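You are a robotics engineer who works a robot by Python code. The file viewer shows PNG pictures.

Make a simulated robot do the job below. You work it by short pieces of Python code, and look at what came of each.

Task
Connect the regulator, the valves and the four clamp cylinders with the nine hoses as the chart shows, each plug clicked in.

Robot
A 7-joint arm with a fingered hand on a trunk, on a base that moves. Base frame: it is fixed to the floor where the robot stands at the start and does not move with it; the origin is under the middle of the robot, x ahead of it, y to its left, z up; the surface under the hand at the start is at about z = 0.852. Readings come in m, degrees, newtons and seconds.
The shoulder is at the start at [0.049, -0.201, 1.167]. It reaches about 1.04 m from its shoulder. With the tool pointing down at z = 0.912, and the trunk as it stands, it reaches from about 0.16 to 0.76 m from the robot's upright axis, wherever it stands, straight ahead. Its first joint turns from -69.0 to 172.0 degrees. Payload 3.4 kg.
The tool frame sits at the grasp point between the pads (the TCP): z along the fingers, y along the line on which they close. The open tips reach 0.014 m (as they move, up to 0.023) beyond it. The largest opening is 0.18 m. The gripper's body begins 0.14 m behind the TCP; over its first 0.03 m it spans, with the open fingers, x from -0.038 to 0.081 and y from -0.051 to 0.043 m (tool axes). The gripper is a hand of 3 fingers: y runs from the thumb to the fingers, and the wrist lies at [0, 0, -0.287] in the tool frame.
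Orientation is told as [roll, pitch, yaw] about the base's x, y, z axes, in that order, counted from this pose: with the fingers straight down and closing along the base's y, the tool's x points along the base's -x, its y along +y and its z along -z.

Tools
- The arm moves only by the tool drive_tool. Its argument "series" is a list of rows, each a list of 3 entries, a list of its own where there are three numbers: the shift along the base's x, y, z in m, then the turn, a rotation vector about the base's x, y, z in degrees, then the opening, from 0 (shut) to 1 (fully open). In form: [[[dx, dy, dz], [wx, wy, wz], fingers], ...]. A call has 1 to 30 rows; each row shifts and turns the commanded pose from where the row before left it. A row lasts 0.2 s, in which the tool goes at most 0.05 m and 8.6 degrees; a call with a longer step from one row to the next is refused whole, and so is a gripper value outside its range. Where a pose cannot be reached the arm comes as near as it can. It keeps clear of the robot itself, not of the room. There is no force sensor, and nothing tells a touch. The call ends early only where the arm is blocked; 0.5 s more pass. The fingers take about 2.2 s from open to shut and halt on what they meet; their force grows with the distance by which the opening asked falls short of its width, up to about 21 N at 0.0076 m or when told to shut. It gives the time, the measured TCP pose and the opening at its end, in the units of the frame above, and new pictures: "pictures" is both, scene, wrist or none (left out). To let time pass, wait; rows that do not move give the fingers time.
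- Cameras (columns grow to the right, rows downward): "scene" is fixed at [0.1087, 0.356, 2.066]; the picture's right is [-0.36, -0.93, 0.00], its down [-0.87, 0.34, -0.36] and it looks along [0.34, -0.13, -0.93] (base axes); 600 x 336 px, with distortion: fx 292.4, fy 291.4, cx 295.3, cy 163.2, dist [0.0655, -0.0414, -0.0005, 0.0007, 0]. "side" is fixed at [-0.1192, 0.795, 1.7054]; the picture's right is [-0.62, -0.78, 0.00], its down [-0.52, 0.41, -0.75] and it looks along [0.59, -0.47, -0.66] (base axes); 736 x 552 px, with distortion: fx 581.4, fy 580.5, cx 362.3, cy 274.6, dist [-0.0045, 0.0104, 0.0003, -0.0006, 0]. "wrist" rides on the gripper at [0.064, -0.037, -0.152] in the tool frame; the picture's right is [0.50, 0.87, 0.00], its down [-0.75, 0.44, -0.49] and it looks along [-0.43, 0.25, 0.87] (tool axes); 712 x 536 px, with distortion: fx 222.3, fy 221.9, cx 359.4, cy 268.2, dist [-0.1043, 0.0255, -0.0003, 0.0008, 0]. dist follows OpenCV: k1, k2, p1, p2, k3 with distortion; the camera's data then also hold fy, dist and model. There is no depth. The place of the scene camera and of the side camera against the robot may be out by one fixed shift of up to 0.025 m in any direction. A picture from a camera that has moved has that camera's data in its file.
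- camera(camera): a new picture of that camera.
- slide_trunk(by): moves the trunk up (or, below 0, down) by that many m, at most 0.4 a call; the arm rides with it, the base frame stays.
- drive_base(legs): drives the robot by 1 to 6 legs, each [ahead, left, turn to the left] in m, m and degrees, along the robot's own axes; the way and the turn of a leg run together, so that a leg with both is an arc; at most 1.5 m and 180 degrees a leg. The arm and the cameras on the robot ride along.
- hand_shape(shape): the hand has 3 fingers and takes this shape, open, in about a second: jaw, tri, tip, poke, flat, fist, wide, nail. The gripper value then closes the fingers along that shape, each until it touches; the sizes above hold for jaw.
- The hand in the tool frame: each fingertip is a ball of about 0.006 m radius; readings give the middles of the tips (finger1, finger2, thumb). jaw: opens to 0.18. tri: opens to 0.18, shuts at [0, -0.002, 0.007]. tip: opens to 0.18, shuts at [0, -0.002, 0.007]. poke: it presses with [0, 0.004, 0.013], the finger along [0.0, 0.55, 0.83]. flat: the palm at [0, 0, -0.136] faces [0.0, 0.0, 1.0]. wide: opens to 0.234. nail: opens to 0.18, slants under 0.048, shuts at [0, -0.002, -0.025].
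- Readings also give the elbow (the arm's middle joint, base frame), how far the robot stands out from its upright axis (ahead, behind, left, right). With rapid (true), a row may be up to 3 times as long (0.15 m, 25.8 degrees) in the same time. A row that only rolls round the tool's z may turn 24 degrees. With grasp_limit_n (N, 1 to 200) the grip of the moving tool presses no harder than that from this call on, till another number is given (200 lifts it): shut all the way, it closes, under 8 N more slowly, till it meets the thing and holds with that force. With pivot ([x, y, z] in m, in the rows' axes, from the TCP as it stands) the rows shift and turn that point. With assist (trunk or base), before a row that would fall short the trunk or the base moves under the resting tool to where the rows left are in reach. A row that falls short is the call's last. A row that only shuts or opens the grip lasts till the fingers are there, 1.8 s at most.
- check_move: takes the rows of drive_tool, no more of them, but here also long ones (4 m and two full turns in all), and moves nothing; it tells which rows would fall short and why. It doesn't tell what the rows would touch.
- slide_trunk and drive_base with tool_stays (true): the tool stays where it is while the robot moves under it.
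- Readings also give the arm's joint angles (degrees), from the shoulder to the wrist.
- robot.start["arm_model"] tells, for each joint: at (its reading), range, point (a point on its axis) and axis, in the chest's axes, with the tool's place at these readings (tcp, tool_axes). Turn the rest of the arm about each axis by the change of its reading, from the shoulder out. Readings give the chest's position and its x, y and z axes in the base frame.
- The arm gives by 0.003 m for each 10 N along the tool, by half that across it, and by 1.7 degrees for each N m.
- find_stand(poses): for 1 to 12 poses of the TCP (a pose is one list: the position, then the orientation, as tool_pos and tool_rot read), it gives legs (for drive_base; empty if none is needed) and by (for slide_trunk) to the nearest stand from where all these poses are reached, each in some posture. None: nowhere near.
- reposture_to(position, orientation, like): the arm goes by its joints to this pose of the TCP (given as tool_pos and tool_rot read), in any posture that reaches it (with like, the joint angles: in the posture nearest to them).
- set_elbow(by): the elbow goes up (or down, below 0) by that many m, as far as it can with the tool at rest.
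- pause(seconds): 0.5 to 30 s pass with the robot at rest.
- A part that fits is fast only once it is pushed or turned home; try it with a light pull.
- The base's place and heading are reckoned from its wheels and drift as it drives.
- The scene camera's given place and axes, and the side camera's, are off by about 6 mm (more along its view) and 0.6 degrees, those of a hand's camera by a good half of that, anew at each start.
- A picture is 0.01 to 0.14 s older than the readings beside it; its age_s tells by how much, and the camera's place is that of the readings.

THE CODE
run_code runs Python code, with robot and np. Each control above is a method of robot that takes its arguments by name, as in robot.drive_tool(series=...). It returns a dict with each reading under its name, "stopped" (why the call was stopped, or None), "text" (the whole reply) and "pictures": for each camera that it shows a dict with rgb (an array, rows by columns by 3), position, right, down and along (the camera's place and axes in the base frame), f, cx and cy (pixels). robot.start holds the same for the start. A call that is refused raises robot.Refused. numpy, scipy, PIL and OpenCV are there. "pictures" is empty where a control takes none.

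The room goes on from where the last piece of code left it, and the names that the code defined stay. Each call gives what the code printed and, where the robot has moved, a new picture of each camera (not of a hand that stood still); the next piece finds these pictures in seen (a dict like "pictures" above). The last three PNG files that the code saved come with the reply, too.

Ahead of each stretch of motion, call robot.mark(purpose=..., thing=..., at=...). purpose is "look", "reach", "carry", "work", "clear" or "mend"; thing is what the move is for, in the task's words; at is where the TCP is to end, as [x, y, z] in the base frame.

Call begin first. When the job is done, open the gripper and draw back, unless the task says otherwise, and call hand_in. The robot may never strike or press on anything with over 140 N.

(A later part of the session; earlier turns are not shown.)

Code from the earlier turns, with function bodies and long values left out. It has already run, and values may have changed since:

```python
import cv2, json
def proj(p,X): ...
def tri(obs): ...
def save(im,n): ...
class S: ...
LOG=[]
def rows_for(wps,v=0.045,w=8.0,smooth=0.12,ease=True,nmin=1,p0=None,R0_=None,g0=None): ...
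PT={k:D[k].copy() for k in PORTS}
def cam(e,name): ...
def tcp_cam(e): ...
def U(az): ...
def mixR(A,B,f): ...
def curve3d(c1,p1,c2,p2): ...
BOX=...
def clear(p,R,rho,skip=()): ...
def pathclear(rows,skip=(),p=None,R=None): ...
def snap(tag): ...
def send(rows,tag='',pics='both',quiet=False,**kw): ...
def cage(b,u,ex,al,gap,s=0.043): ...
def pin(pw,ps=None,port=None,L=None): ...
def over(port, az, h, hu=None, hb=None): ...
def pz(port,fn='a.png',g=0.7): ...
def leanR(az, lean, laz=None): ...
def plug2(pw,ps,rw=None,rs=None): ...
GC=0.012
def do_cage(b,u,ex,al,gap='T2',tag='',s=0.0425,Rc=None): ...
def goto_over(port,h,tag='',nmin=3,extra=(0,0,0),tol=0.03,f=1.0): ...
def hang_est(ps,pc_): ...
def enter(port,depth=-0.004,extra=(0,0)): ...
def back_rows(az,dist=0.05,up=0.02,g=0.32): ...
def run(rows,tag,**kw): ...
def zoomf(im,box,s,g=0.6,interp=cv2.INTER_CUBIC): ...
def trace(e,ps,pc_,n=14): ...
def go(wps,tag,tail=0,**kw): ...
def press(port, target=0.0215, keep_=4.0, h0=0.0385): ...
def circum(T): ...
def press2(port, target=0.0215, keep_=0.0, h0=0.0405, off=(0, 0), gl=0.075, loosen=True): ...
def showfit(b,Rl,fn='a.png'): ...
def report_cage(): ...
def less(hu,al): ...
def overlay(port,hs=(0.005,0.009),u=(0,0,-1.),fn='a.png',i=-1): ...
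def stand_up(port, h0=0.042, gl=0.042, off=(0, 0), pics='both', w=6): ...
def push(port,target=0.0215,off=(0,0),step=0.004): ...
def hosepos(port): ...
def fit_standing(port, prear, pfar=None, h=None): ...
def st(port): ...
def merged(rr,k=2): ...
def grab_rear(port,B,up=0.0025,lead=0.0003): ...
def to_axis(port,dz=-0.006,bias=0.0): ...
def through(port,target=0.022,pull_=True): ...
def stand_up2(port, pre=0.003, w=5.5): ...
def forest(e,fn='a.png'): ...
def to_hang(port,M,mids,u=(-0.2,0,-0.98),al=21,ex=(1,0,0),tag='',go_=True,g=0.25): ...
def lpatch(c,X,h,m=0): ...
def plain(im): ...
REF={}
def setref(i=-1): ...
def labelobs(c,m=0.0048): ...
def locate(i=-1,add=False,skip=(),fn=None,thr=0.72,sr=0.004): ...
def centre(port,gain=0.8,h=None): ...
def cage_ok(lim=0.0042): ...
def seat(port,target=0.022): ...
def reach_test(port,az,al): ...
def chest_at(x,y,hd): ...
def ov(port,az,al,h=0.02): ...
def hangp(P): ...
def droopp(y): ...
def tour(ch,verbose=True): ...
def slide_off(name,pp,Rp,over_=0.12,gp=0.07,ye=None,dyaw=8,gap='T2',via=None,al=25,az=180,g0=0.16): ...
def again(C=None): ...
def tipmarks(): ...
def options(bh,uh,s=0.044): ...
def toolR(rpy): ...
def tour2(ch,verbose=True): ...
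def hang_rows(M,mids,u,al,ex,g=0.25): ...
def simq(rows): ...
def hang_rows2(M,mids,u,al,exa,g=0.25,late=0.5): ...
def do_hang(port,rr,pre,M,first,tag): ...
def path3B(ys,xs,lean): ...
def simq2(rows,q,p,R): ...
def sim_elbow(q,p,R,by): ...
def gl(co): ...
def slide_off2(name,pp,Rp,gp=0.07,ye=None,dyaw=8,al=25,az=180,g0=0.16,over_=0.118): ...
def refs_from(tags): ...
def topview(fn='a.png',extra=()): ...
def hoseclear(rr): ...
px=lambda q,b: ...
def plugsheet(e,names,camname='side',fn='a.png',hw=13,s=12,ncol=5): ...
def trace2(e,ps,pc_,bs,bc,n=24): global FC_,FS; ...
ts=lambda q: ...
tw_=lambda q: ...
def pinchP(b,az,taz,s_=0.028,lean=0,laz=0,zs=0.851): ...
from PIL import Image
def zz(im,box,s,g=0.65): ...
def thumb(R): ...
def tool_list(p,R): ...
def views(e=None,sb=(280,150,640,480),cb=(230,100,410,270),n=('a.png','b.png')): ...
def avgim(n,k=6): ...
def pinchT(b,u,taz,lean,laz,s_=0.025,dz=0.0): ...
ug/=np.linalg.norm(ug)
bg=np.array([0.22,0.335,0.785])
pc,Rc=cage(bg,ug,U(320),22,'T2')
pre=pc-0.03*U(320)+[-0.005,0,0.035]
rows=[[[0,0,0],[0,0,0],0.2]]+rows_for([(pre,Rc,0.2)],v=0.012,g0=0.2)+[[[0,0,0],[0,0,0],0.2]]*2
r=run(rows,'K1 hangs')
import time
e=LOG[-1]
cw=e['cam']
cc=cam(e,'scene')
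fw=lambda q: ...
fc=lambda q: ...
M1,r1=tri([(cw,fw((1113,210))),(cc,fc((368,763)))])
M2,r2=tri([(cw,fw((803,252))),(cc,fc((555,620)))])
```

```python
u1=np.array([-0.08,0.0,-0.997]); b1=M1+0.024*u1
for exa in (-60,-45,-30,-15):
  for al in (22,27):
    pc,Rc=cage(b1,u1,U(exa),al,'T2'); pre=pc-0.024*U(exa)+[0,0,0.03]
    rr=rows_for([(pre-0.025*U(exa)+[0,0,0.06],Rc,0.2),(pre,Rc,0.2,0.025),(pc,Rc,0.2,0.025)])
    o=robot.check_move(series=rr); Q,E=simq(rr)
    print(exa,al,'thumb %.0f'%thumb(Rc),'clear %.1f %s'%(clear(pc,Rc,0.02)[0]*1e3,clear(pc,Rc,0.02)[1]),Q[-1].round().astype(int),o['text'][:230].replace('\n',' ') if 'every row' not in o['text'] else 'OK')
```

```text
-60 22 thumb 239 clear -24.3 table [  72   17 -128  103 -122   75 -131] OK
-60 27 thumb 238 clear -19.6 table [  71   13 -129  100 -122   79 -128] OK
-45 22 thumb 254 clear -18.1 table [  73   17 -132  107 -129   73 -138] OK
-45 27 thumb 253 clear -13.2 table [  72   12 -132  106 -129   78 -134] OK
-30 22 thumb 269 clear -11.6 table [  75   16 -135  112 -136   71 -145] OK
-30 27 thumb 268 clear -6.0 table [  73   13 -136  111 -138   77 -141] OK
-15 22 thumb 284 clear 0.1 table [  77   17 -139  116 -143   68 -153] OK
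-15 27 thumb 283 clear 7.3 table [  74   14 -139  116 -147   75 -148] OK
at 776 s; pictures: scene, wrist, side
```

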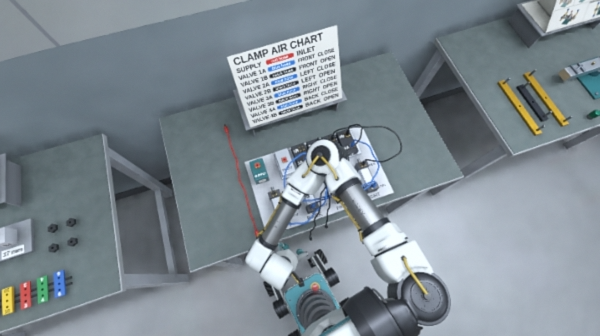

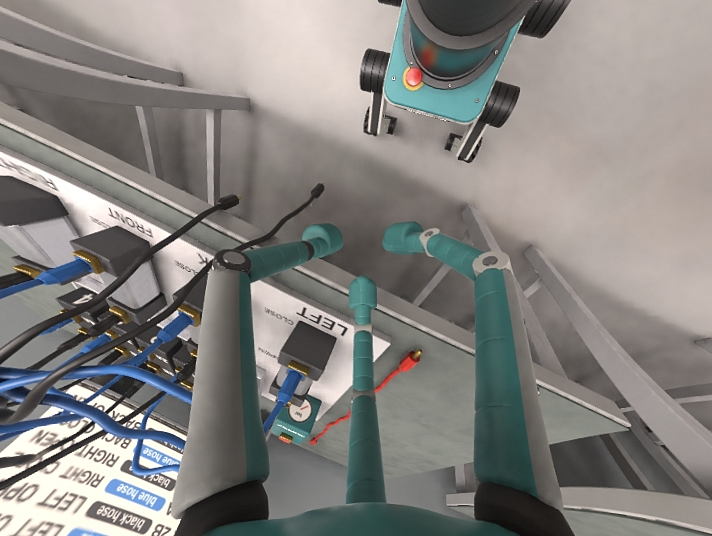

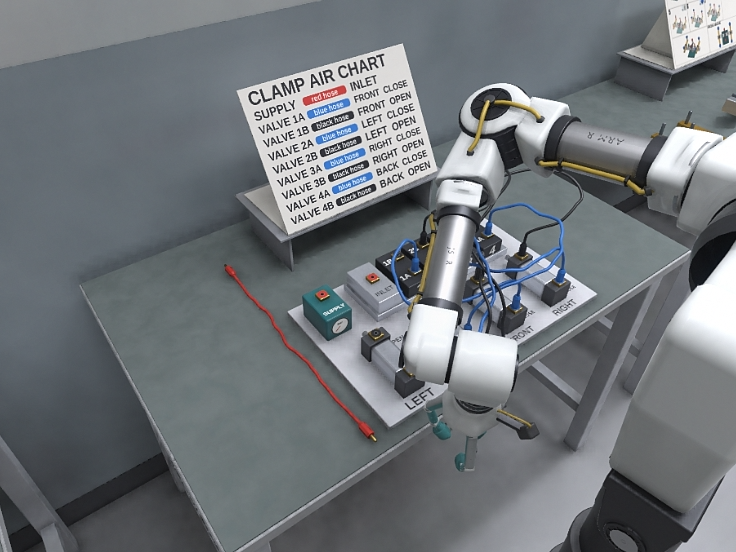

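```python
exa=-10; pc,Rc=cage(b1,u1,U(exa),27,'T2'); pre=pc-0.028*U(exa)+[0,0,0.026]
rr=rows_for([(pre-0.025*U(exa)+[0,0.02,0.045],Rc,0.2,0.035),(pre,Rc,0.2,0.022)]); print(pc,pre,clear(pc,Rc,0.02))
robot.mark(purpose='mend',thing='hanging black plug at its shoulder',at=pc.tolist())
r=run(rr+[[[0,0,0],[0,0,0],0.2]],'pre hang K1')
if r: S.C0=M1; time.sleep(1.5); again(); tipmarks()
```

```text
[0.2352 0.2429 0.7161] [0.2077 0.2478 0.7421] (np.float64(0.011649380895356415), 'table', 38)
  least clearance 31.1 mm ('table', 33) row 7 of 9
t 777.9 stop None pos [0.2082 0.2443 0.7433] err [ 0.5 -3.4  1.2] rot [-0.   0.1  0.4] w 0.0359 q [80, 4, -146, 124, -146, 76, -138] tips [[21.5, 12.5, 7.5], [-21.2, 11.4, 7.3], [0.5, -24.2, 7.3]]
  tips in side zoom [[1322.0, 472.0], [1093.0, 305.0], [1309.0, 198.0]] r 39
at 778 s; pictures: scene, wrist, side, a.png
```

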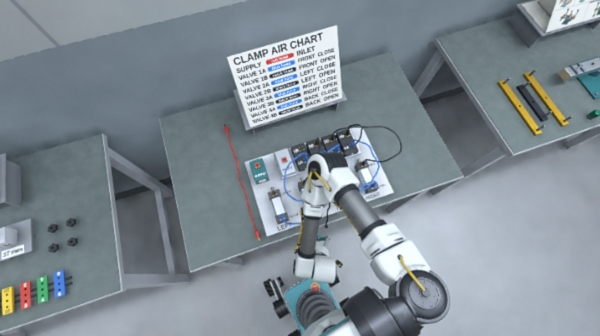

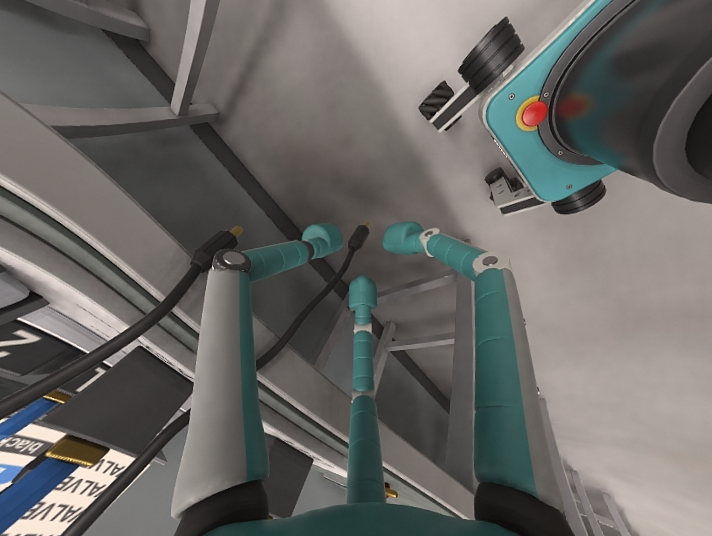

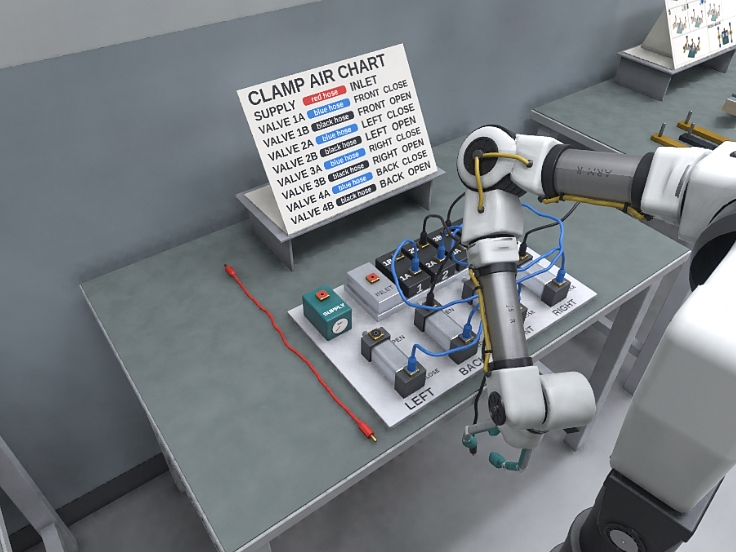

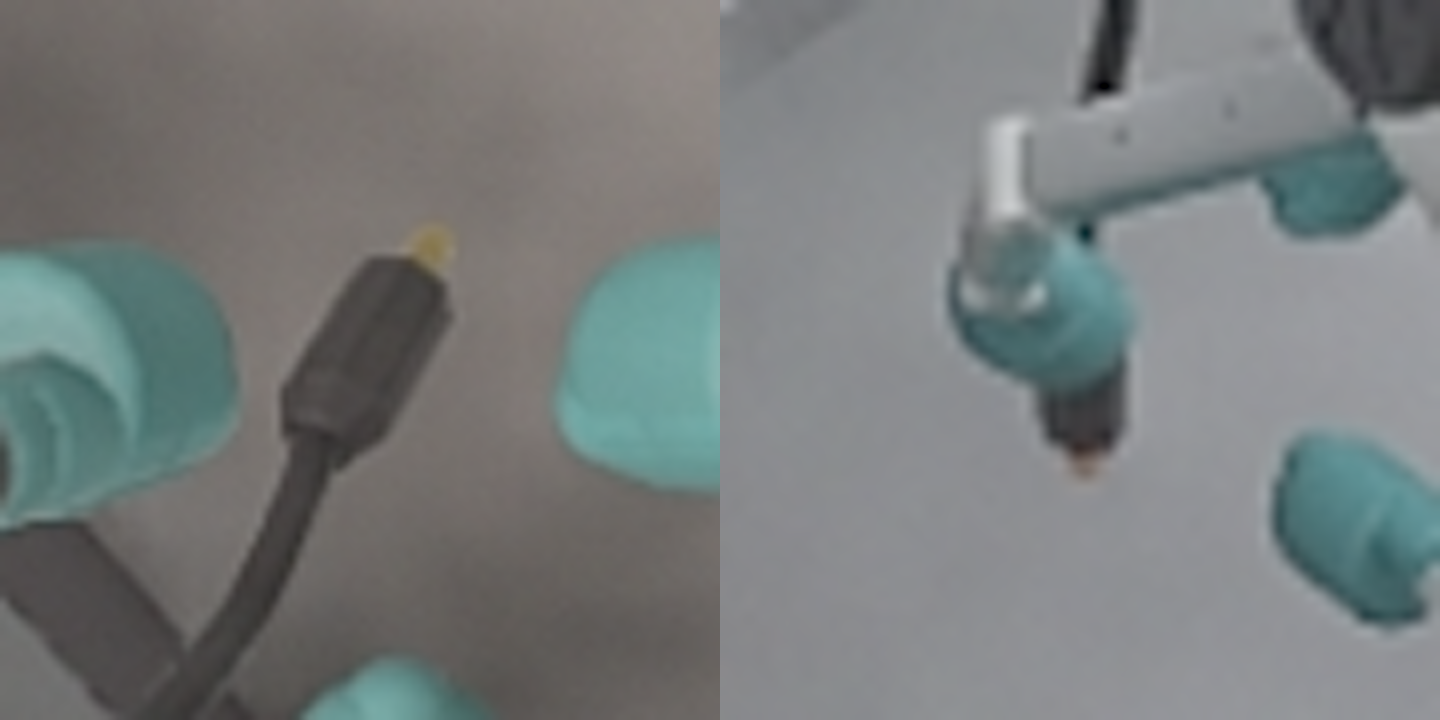

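```python
S.az0,S.pit0=180,85
bh,uh=plug2((432,246),(1085,455),rw=(314,440),rs=None); options(bh,uh); print(uh)
e=LOG[-1]; cs=cam(e,'side'); print('rear in side',((proj(cs,bh-0.042*uh)[0]+.5-S.bx[1][:2])*S.bx[1][2]+[720,0]).round(0), ((proj(cs,bh-0.06*uh)[0]+.5-S.bx[1][:2])*S.bx[1][2]+[720,0]).round(0))
print(S.r['joint angles'], e['tcp'][0], S.p)
```

```text
ball [0.235  0.2401 0.6628] az 218 pitch 83 res [-0.3, 0.1, 0.2, 0.7, -0.1, -0.0, 0.6, -0.1]
[0.005  0.0039 0.0848] [0.4344 0.1611 0.8862] 27.6015054420393
20 [(10, -5, 22), (0, 4, 13), (-10, 0, 8), (-20, -5, 13)]
24 [(10, 1, 21), (0, 10, 11), (-10, 6, 5), (-20, -2, 12)]
28 [(10, 7, 20), (0, 15, 11), (-10, 12, 5), (-20, 3, 11)]
[-0.0963 -0.0754 -0.9925]
rear in side [1088.  313.] [1089.  249.]
[79.8, 3.9, -146.4, 123.5, -145.9, 75.7, -137.8] [0.2087 0.2447 0.7435] [0.2077 0.2478 0.7421]
at 778 s; pictures: none, as the robot has not moved
```

```python
pc,Rc=cage(bh,uh,U(-8),27,'T2',s=0.0438); print(robot.check_move(series=rows_for([(pc,Rc,0.15)]))['text'][:200])
do_cage(bh,uh,U(-8),27,tag='K1',s=0.0438); report_cage(); pz(None)
```

```text
every row is in reach
fingertips at the last pose, as now bent (base frame): [[0.217, 0.242, 0.698], [0.253, 0.26, 0.71], [0.247, 0.219, 0.713]]
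  least clearance 12.0 mm ('table', 40) row 4 of 7
t 780.8 stop None pos [0.2359 0.2436 0.7117] err [-0.9 -0.8 -1. ] rot [-0.2  0.1  0.3] w 0.0000 q [79, 4, -147, 115, -142, 70, -147] tips [[5.9, 2.5, 7.1], [-6.7, 5.4, 8.0], [0.3, -7.7, 7.9]]
  rho [6.5 8.4 7.8]
  tips [[5.9, 2.5, 7.1], [-6.7, 5.4, 8.0], [0.3, -7.7, 7.9]] circ [-1.3 -0.2] 7.7
  predicted ball px [434 273]  predicted ball px [1092  437]
at 781 s; pictures: scene, wrist, side, a.png
```

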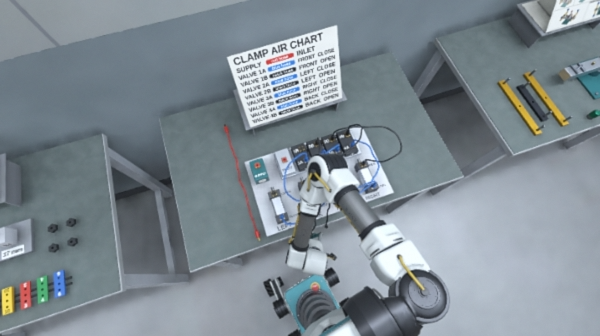

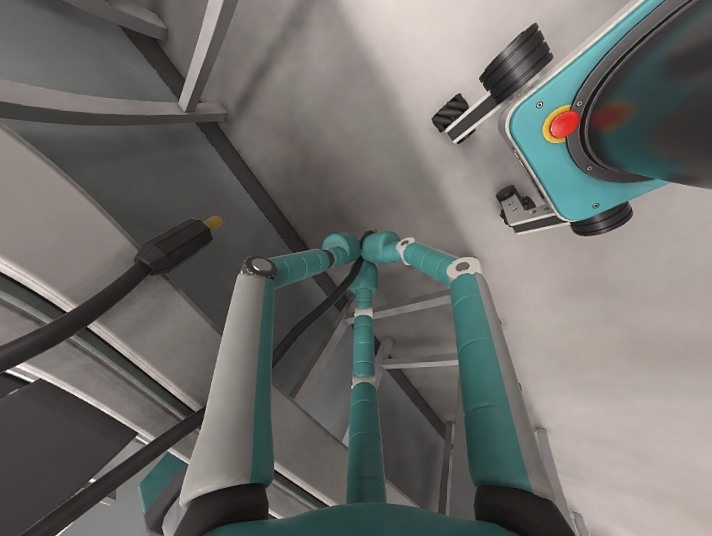

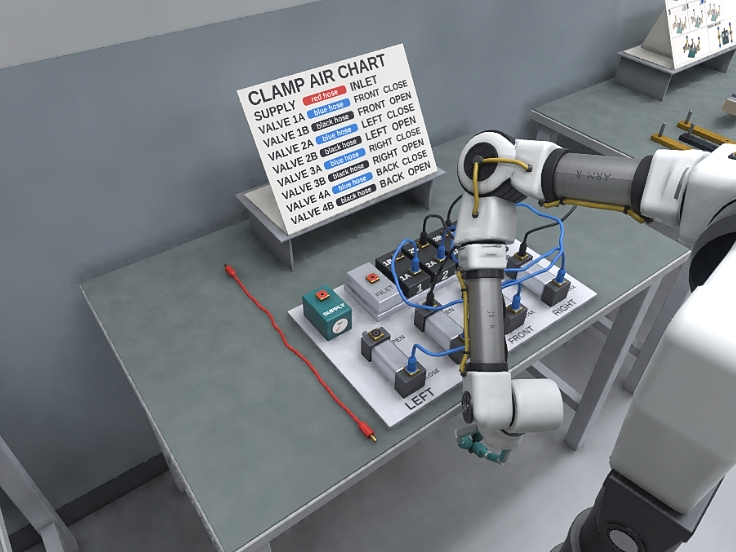

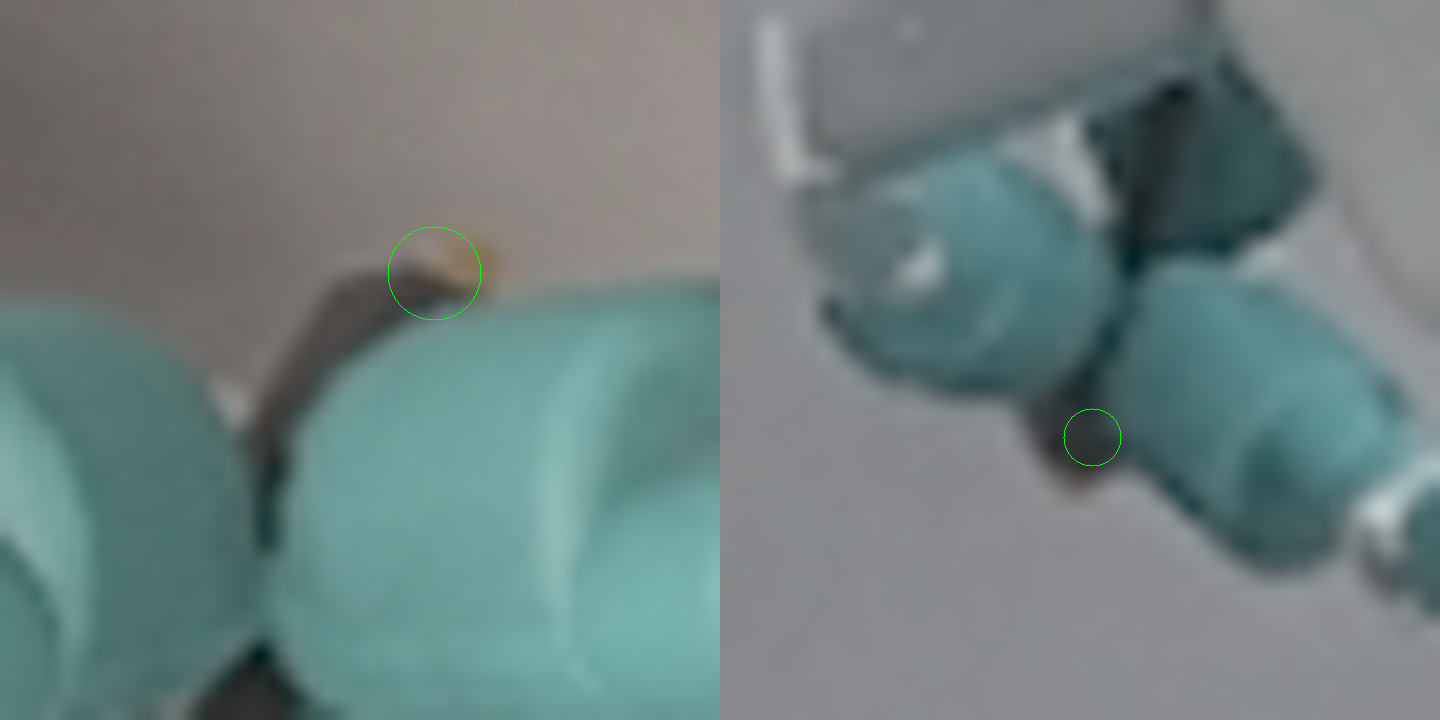

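```python
pin((465,268),(1080,466))
S.hu=np.array(S.hu); hu0=S.hu.copy(); hb0=S.hb.copy()
pI,RI=over('1B',85,0.022); print(pI,RI[:,2],clear(pI,RI,0.008))
p0=S.p.copy(); Ra=S.R.copy()
wD=[(p0+[-0.03,0.012,0.01],Ra,GC,0.02),([0.175,0.33,0.82],leanR(262,20,140),GC,0.04),([0.19,0.40,1.0],leanR(245,10,130),GC,0.045),([0.28,0.40,1.17],leanR(225,5,180),GC,0.045),([0.41,0.35,1.21],leanR(185,5,220),GC,0.045),([0.53,0.27,1.18],leanR(135,5,270),GC,0.04),([0.575,0.20,1.12],mixR(leanR(100,0,0),RI,0.6),GC,0.03)]
rr=rows_for(wD,smooth=0.08); rr=[[a,b_,GC] for a,b_,_ in rr]; print(len(rr),GC); pathclear(rr); Q,E=simq(rr); print(Q[::3].round().astype(int),E.max())
pe=np.array(wD[-1][0]); tail=rows_for([(pI,RI,GC)],p0=pe,R0_=wD[-1][1],g0=GC)
print(robot.check_move(series=merged(rr)+tail)['text'][:700])
```

```text
hb [11.1  8.3 53.4] L 47.8 hu [0.233 0.174 0.957] alpha 16.9 res [[0.1, -0.0], [-0.0, -0.0]] axis [ 0.086 -0.067 -0.994] 
[0.5819 0.1541 0.9873] [-0.2213  0.1886 -0.9568] (np.float64(0.061590959751288483), 'p1B', 0)
32 0.012
  least clearance 21.8 mm ('table', 40) row 0 of 32
[[  77    7 -144  116 -143   73 -150]
 [  74    8 -130  119 -134   85 -142]
 [  77    7 -114  122 -119   93 -130]
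 [  88    9 -100  122  -99   93 -125]
 [  99   19  -89  119  -85   93 -125]
 [ 105   27  -86  111  -79   94 -122]
 [ 107   33  -89  101  -77   94 -114]
 [ 107   36  -92   92  -77   93 -103]
 [ 106   38  -96   82  -76   92  -91]
 [ 104   38  -99   73  -74   92  -77]
 [ 102   38 -102   63  -71   92  -64]] 0.0001518929039728452
every row is in reach
fingertips at the last pose, as now bent (base frame): [[0.584, 0.154, 0.978], [0.571, 0.152, 0.98], [0.579, 0.165, 0.98]]
at 781 s; pictures: scene, wrist, side
```

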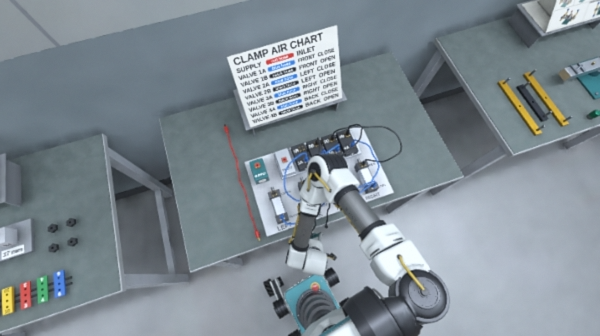

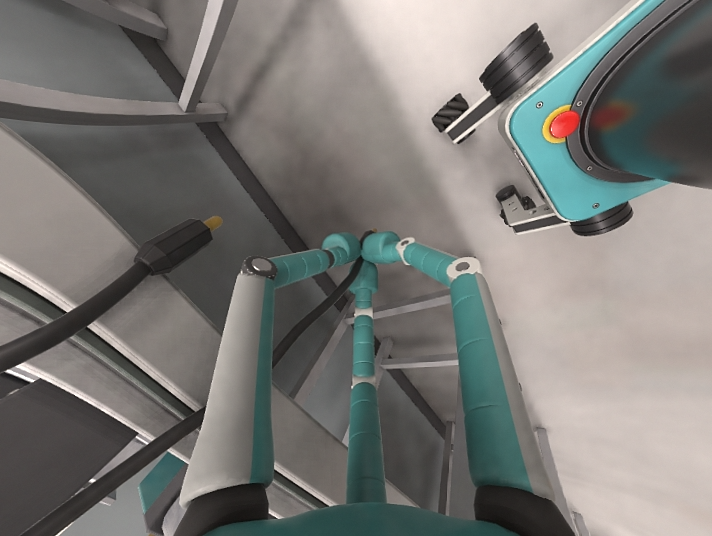

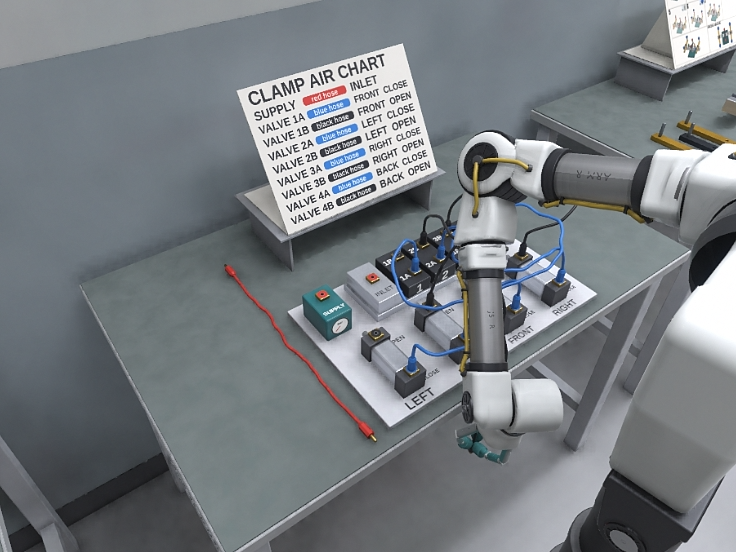

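```python
robot.mark(purpose='carry',thing='black hose plug from FRONT OPEN to valve 1B',at=pI.tolist())
RR=rr; r=send(RR[:25],'K1 over left'); report_cage(); views()
```

```text
t 787.3 stop None pos [0.5104 0.2838 1.1814] err [-1.3  1.7 -3.1] rot [-0.2  0.   0.5] w 0.0000 q [102, 38, -88, 83, -80, 96, -89] tips [[6.1, 2.7, 7.4], [-5.9, 5.9, 8.1], [0.3, -7.7, 7.9]]
  tips [[6.1, 2.7, 7.4], [-5.9, 5.9, 8.1], [0.3, -7.7, 7.9]] circ [-1.1 -0.1] 7.7
at 787 s; pictures: scene, wrist, side, a.png, b.png
```

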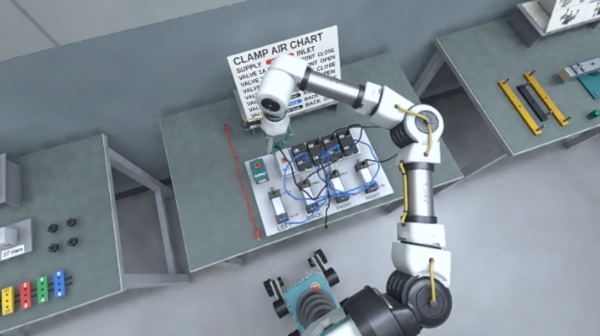

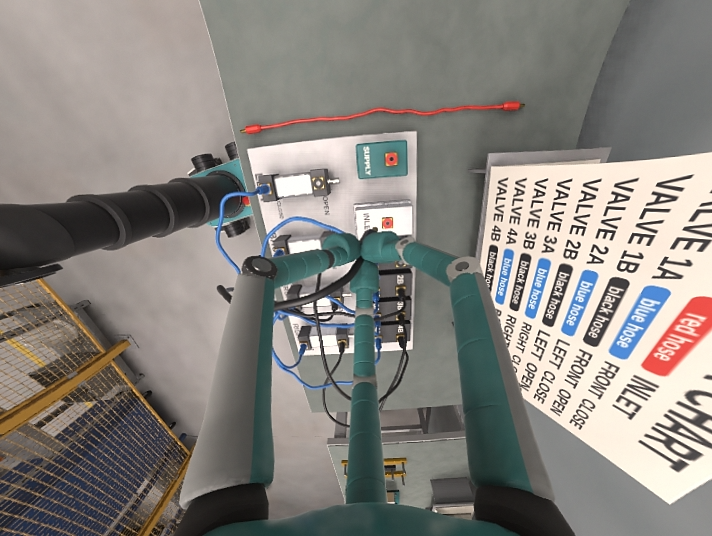

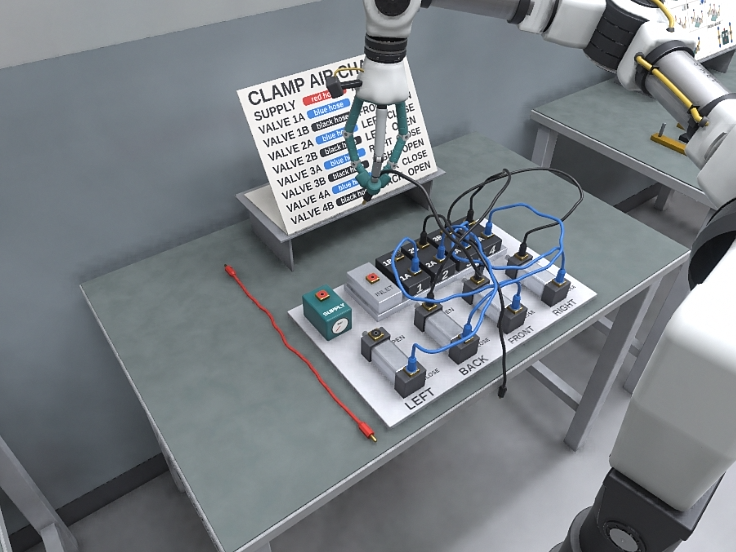

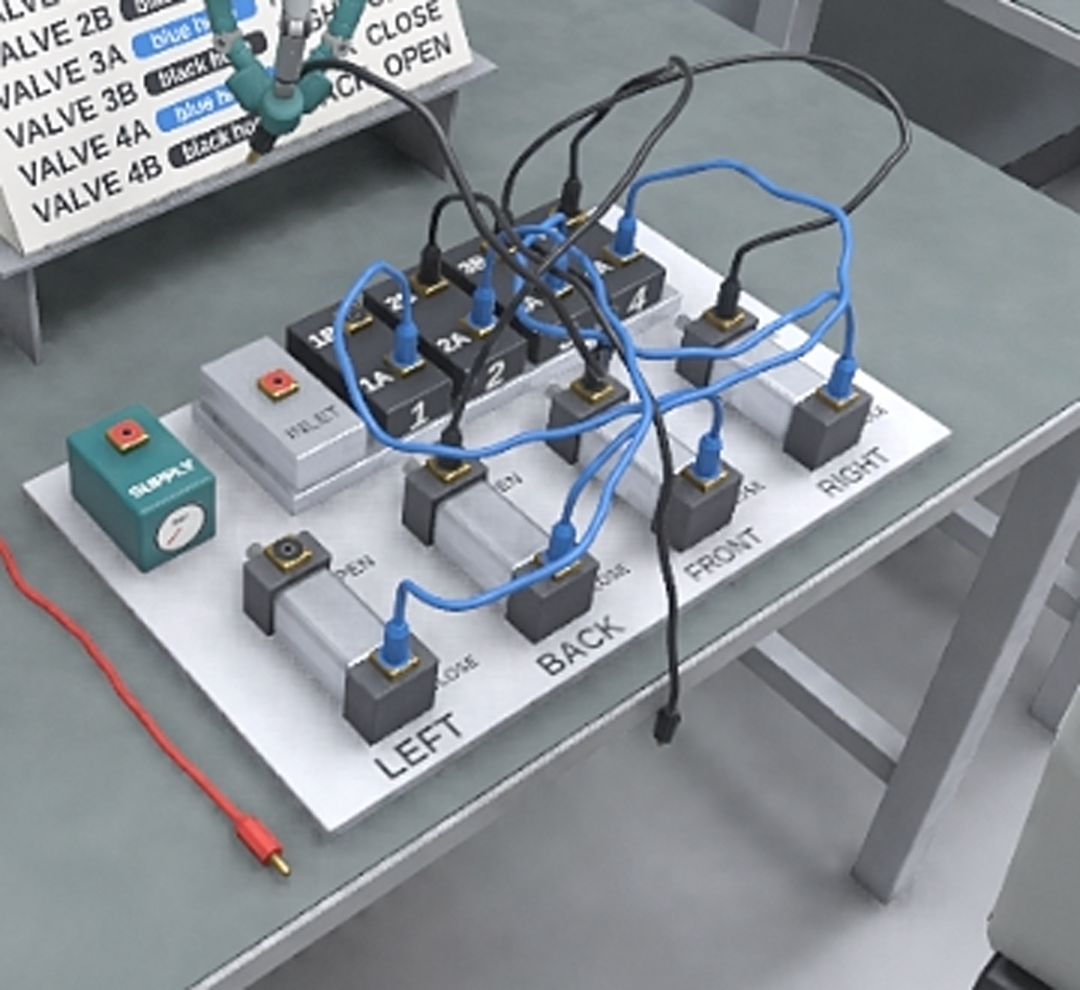

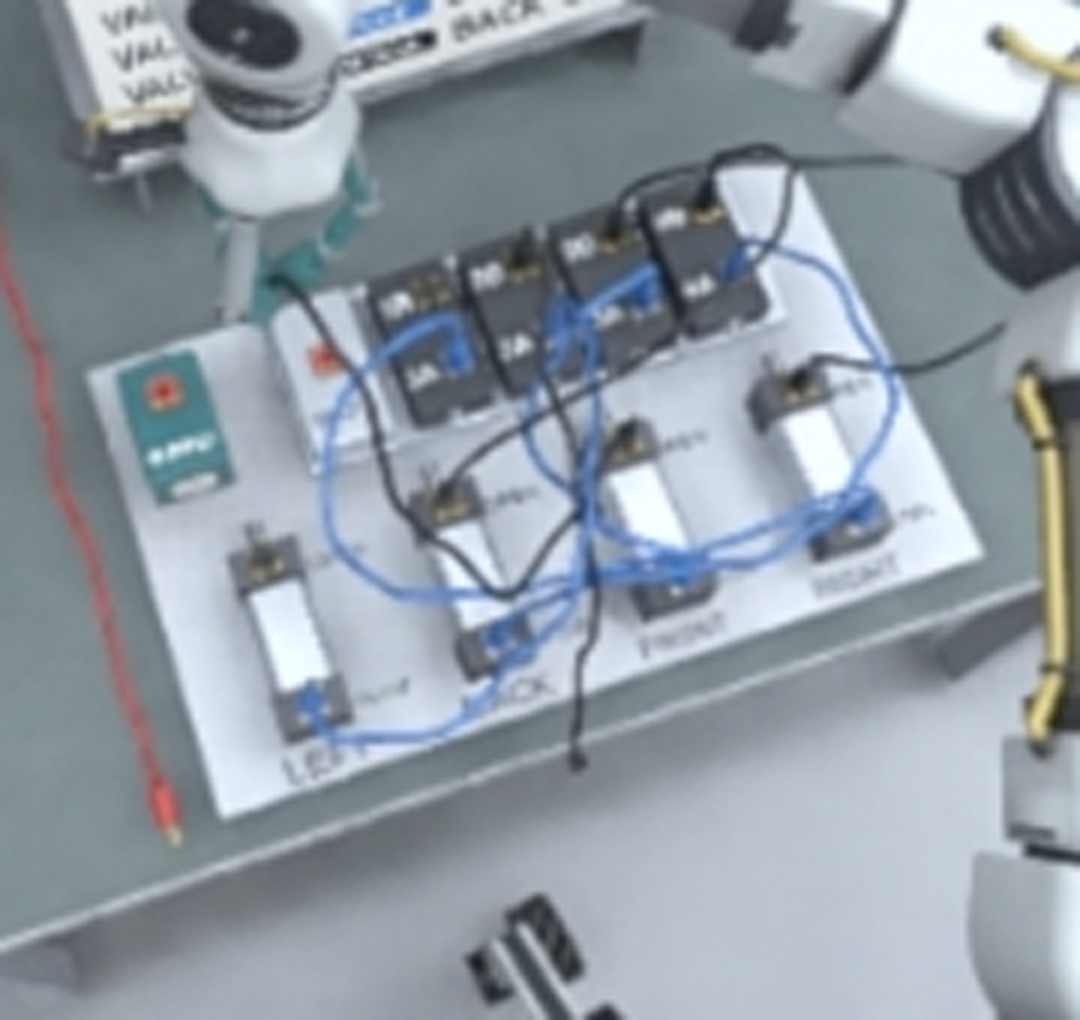

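```python
pI,RI=over('1B',92,0.022)
rr=rows_for([([0.57,0.21,1.125],mixR(S.R,RI,0.72),GC,0.035),(pI+[0,0.004,0.05],RI,GC,0.03),(pI,RI,GC,0.018)],smooth=0.1); rr=[[a,b_,GC] for a,b_,_ in rr]
hoseclear(rr); r=run(rr+[[[0,0,0],[0,0,0],GC]],'over 1B again')
if r: report_cage(); REF.clear(); locate(); setref(); pz('1B')
```

```text
B2:120 B2:113 B2:106 B2:99 B2:92 B2:79 B2:67 B2:61 B2:62 B2:61 K2:54 K2:50
  least clearance 60.4 mm ('p1B', 0) row 11 of 13
t 790.4 stop None pos [0.579  0.1515 0.9857] err [-3.1 -2.8 -1.6] rot [ 0.1 -0.1  0.3] w 0.0000 q [83, 39, -92, 51, -77, 91, -74] tips [[6.1, 2.7, 7.4], [-5.9, 5.9, 8.1], [0.3, -7.7, 7.9]]
  tips [[6.1, 2.7, 7.4], [-5.9, 5.9, 8.1], [0.3, -7.7, 7.9]] circ [-1.1 -0.1] 7.7
  located with SUP INL 1B LO res 0.15 tcp-S.p [-2.2 -1.3 -0.6] rot [0.13 0.1  0.22]
  label references ['3Al', '1Bl', '4Bl', 'inl']
  predicted ball px [450 268]  predicted ball px [1084  469]
at 790 s; pictures: scene, wrist, side, a.png
```

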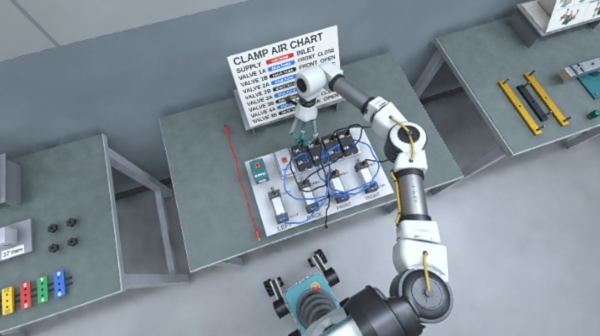

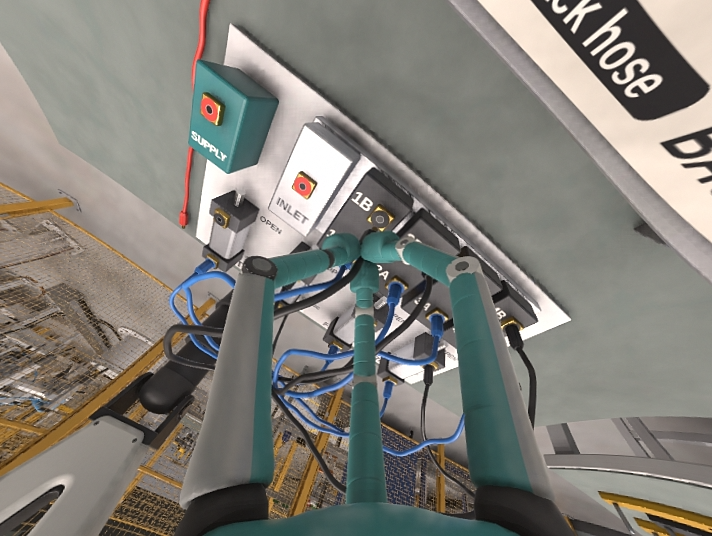

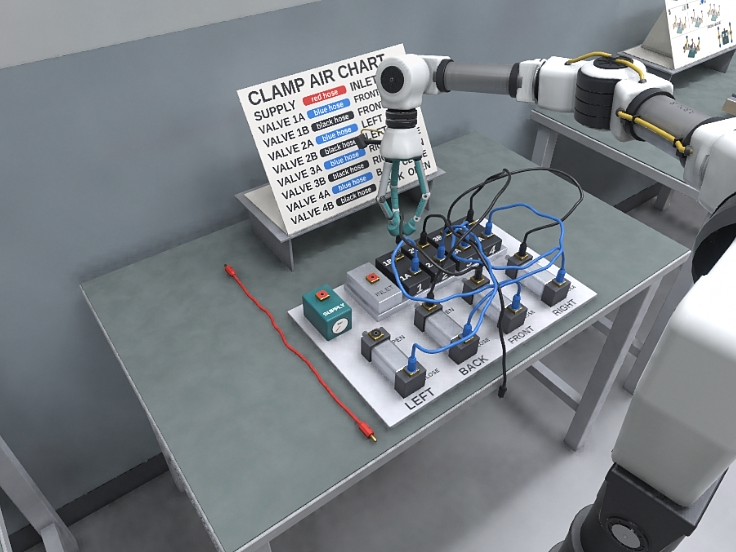

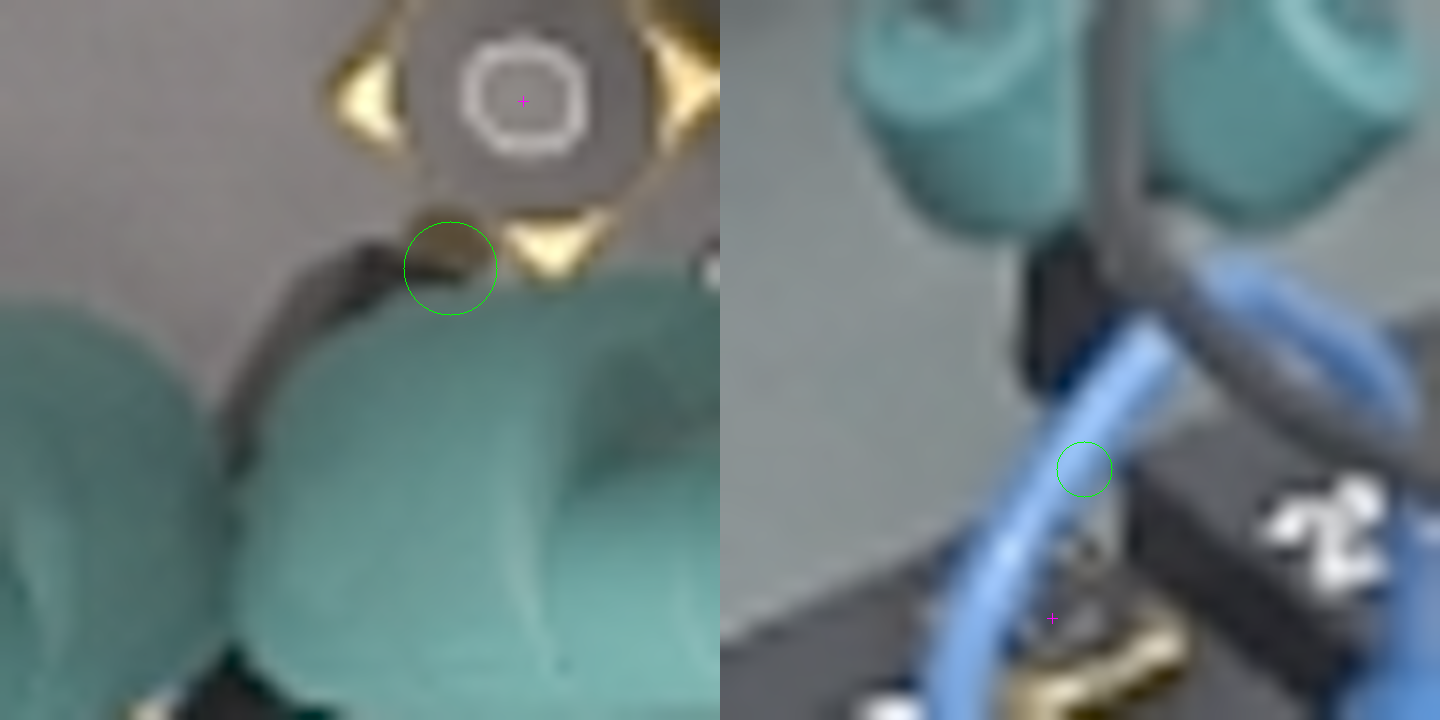

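```python
pin((447,252),L=0.0462,port='1B')
goto_over('1B',0.0055,f=0.8)
```

```text
hb [12.3  7.2 51.8] L 46.2 hu [0.264 0.153 0.952] alpha 17.8 res 0 axis [ 0.029  0.024 -0.999] ball-port [-0.8 -0.2 22.8]
t 791.4 stop None pos [0.5828 0.1554 0.9708] err [0.9 1.1 1.4] rot [ 0.3  0.1 -0. ] w 0.0000 q [82, 36, -93, 47, -77, 92, -76] tips [[6.1, 2.7, 7.4], [-5.9, 5.9, 8.1], [0.3, -7.7, 7.9]]
  located with SUP INL 1Bl 4Bl inl res 0.16 tcp-S.p [0.6 1.4 1.2] rot [ 0.16  0.06 -0.12]
  ball-port [0.5 1.6 6.7] axis [ 0.005  0.008 -1.   ]
  predicted ball px [447 267]  predicted ball px [1080  473]
at 791 s; pictures: scene, wrist, side, a.png
```

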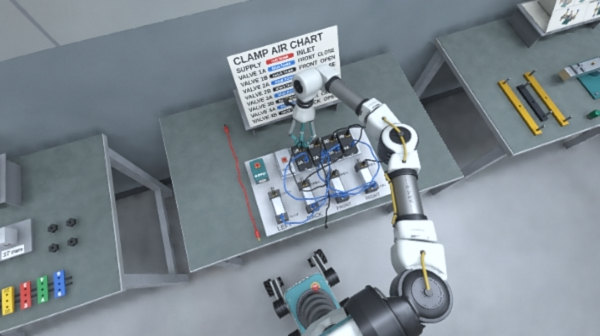

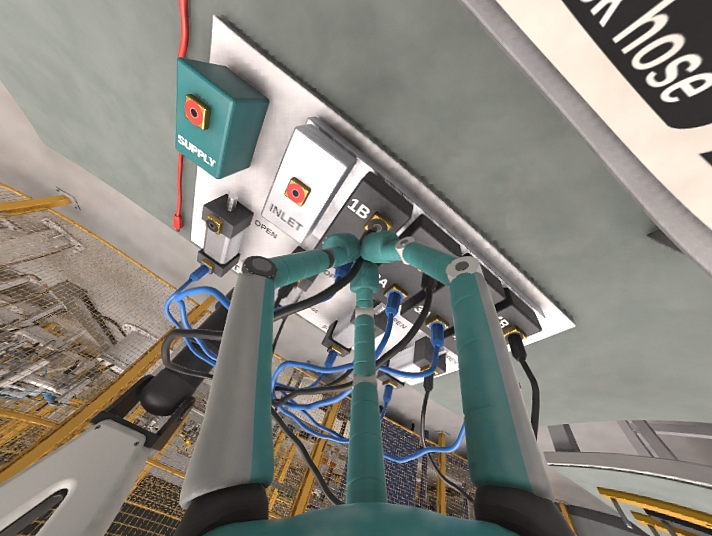

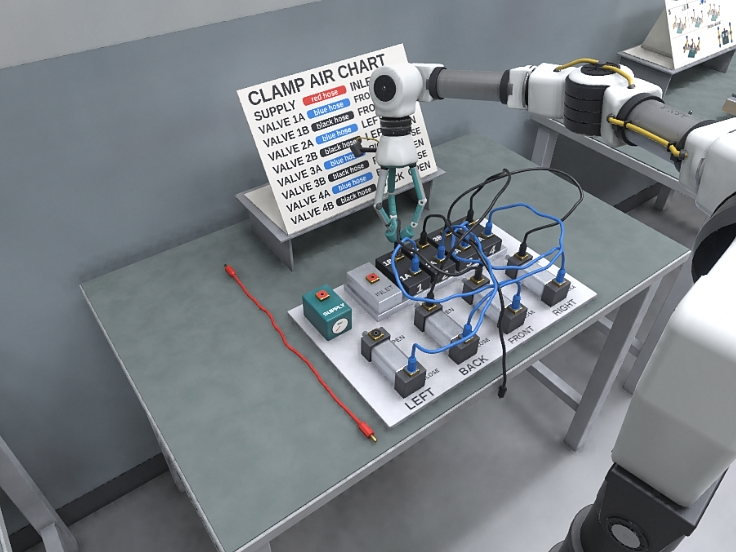

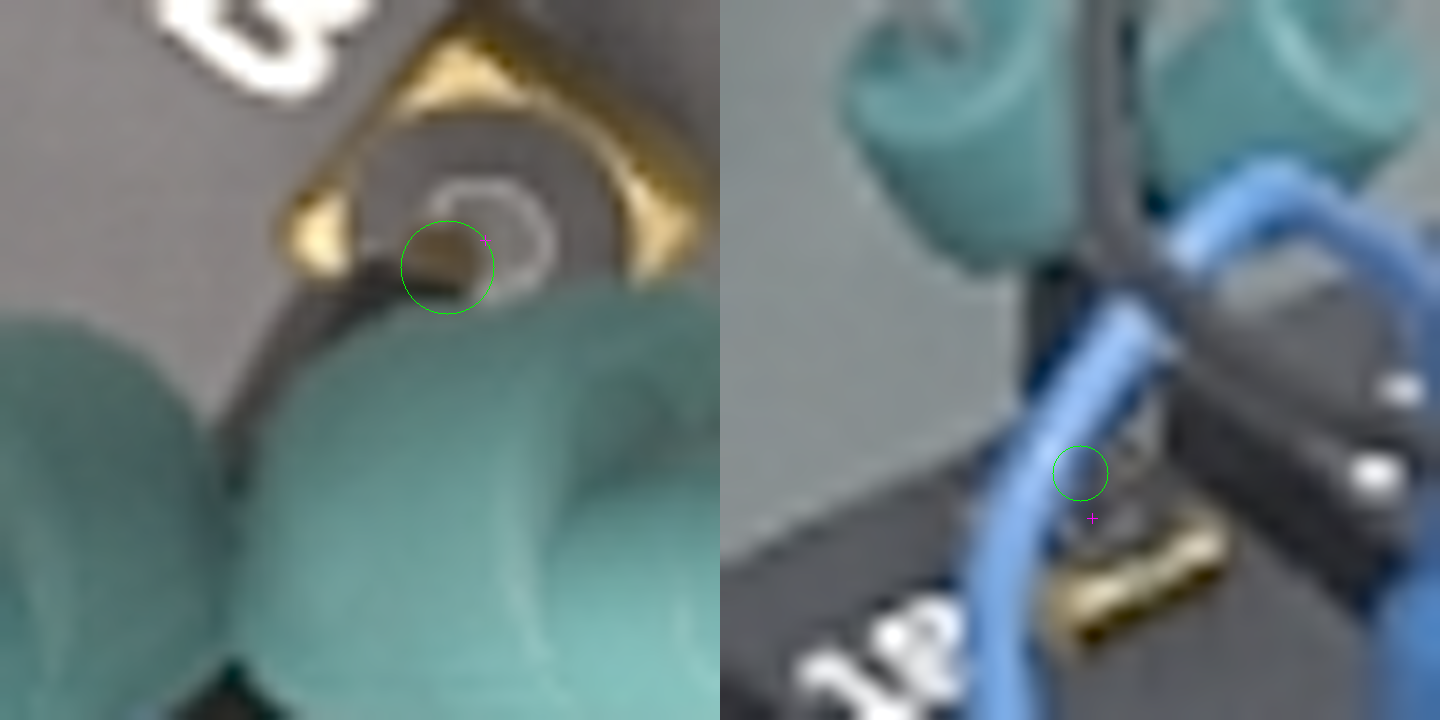

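```python
pin((444,266),L=0.0462,port='1B')
robot.mark(purpose='work',thing='press the black plug into valve 1B',at=(PT['1B']+[0,0,0.022]).tolist())
give=enter('1B',depth=-0.007); report_cage(); pz('1B')
```

```text
hb [12.2  7.  51.8] L 46.2 hu [0.263 0.149 0.953] alpha 17.6 res 0 axis [ 0.003  0.012 -1.   ] ball-port [0.5 1.8 6.7]
  located with SUP INL LO 1Bl 4Bl inl res 0.16 tcp-S.p [ 1.  -0.1  0.9] rot [ 0.03  0.07 -0.  ]
  entered: ball-port [ 0.9 -0.  -6.1] give 0.9
  tips [[5.9, 0.0, 6.3], [-5.9, 5.9, 8.1], [0.3, -7.7, 7.9]] circ [-1.7 -0.4] 7.6
  predicted ball px [444 266]  predicted ball px [1094  468]
at 793 s; pictures: scene, wrist, side, a.png
```

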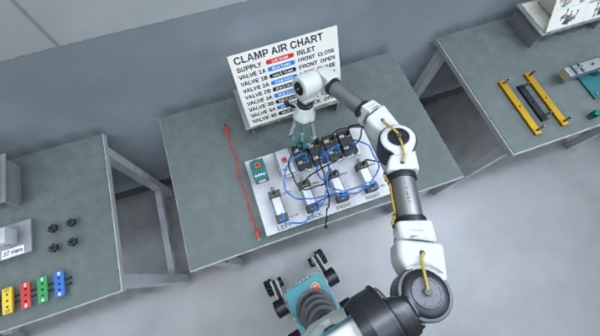

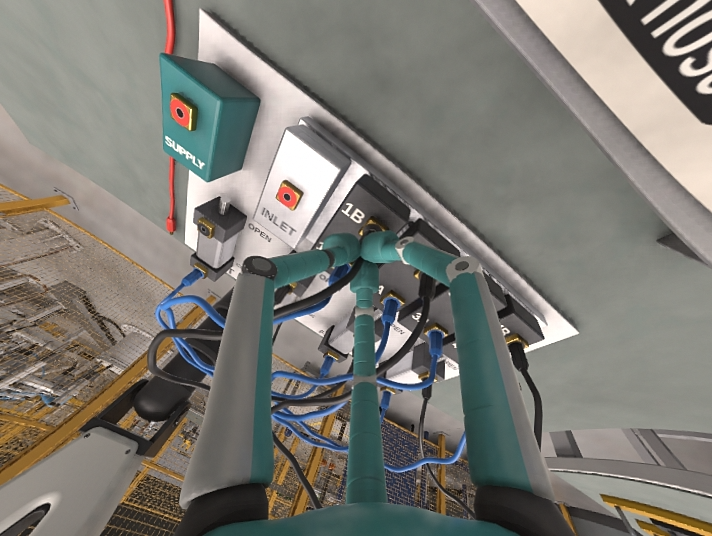

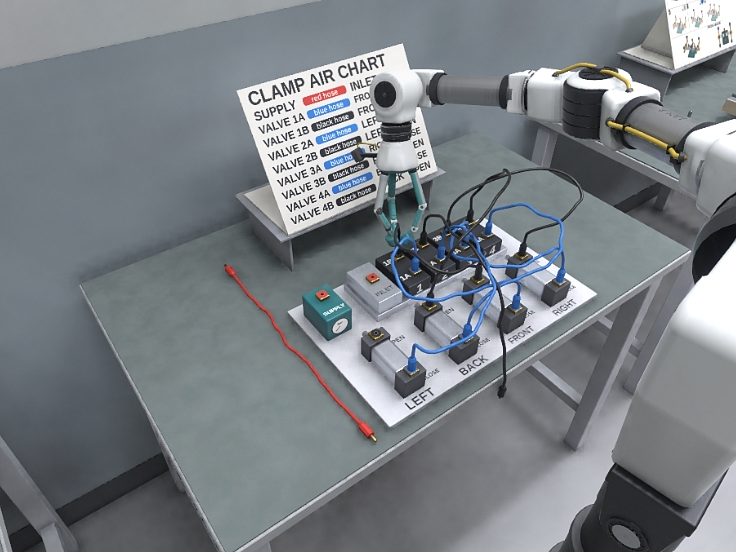

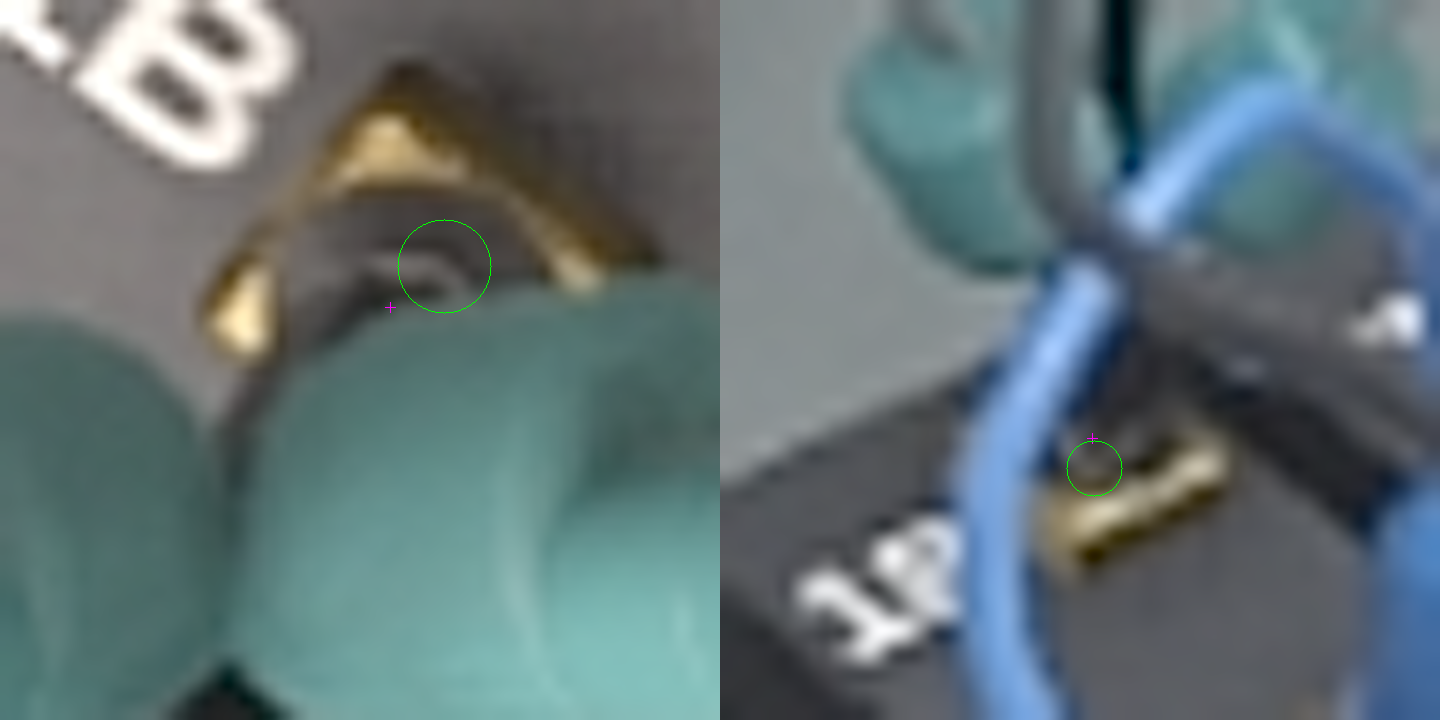

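```python
sd=avgim('side',5); wr=avgim('wrist',3)
e=LOG[-1]; cs=cam(e,'side'); m=proj(cs,PT['1B']+[0,0,0.02])[0].astype(int); mw=proj(e['cam'],PT['1B']+[0,0,0.02])[0].astype(int)
A_=zz(sd,(m[0]-20,m[1]-20,m[0]+20,m[1]+20),18,0.5); B_=zz(wr,(mw[0]-30,mw[1]-30,mw[0]+30,mw[1]+30),12,0.5)
for h in (0,0.01,0.02,0.03,0.04):
    q=((proj(cs,PT['1B']+[0,0,h])[0]+.5-(m-20))*18).astype(int); cv2.circle(A_,tuple(map(int,q)),3,(255,0,255),-1)
    q=((proj(e['cam'],PT['1B']+[0,0,h])[0]+.5-(mw-30))*12).astype(int); cv2.circle(B_,tuple(map(int,q)),3,(255,0,255),-1)
save(np.hstack([B_,A_]),'a.png')
```

```text
at 793 s; pictures: a.png
```

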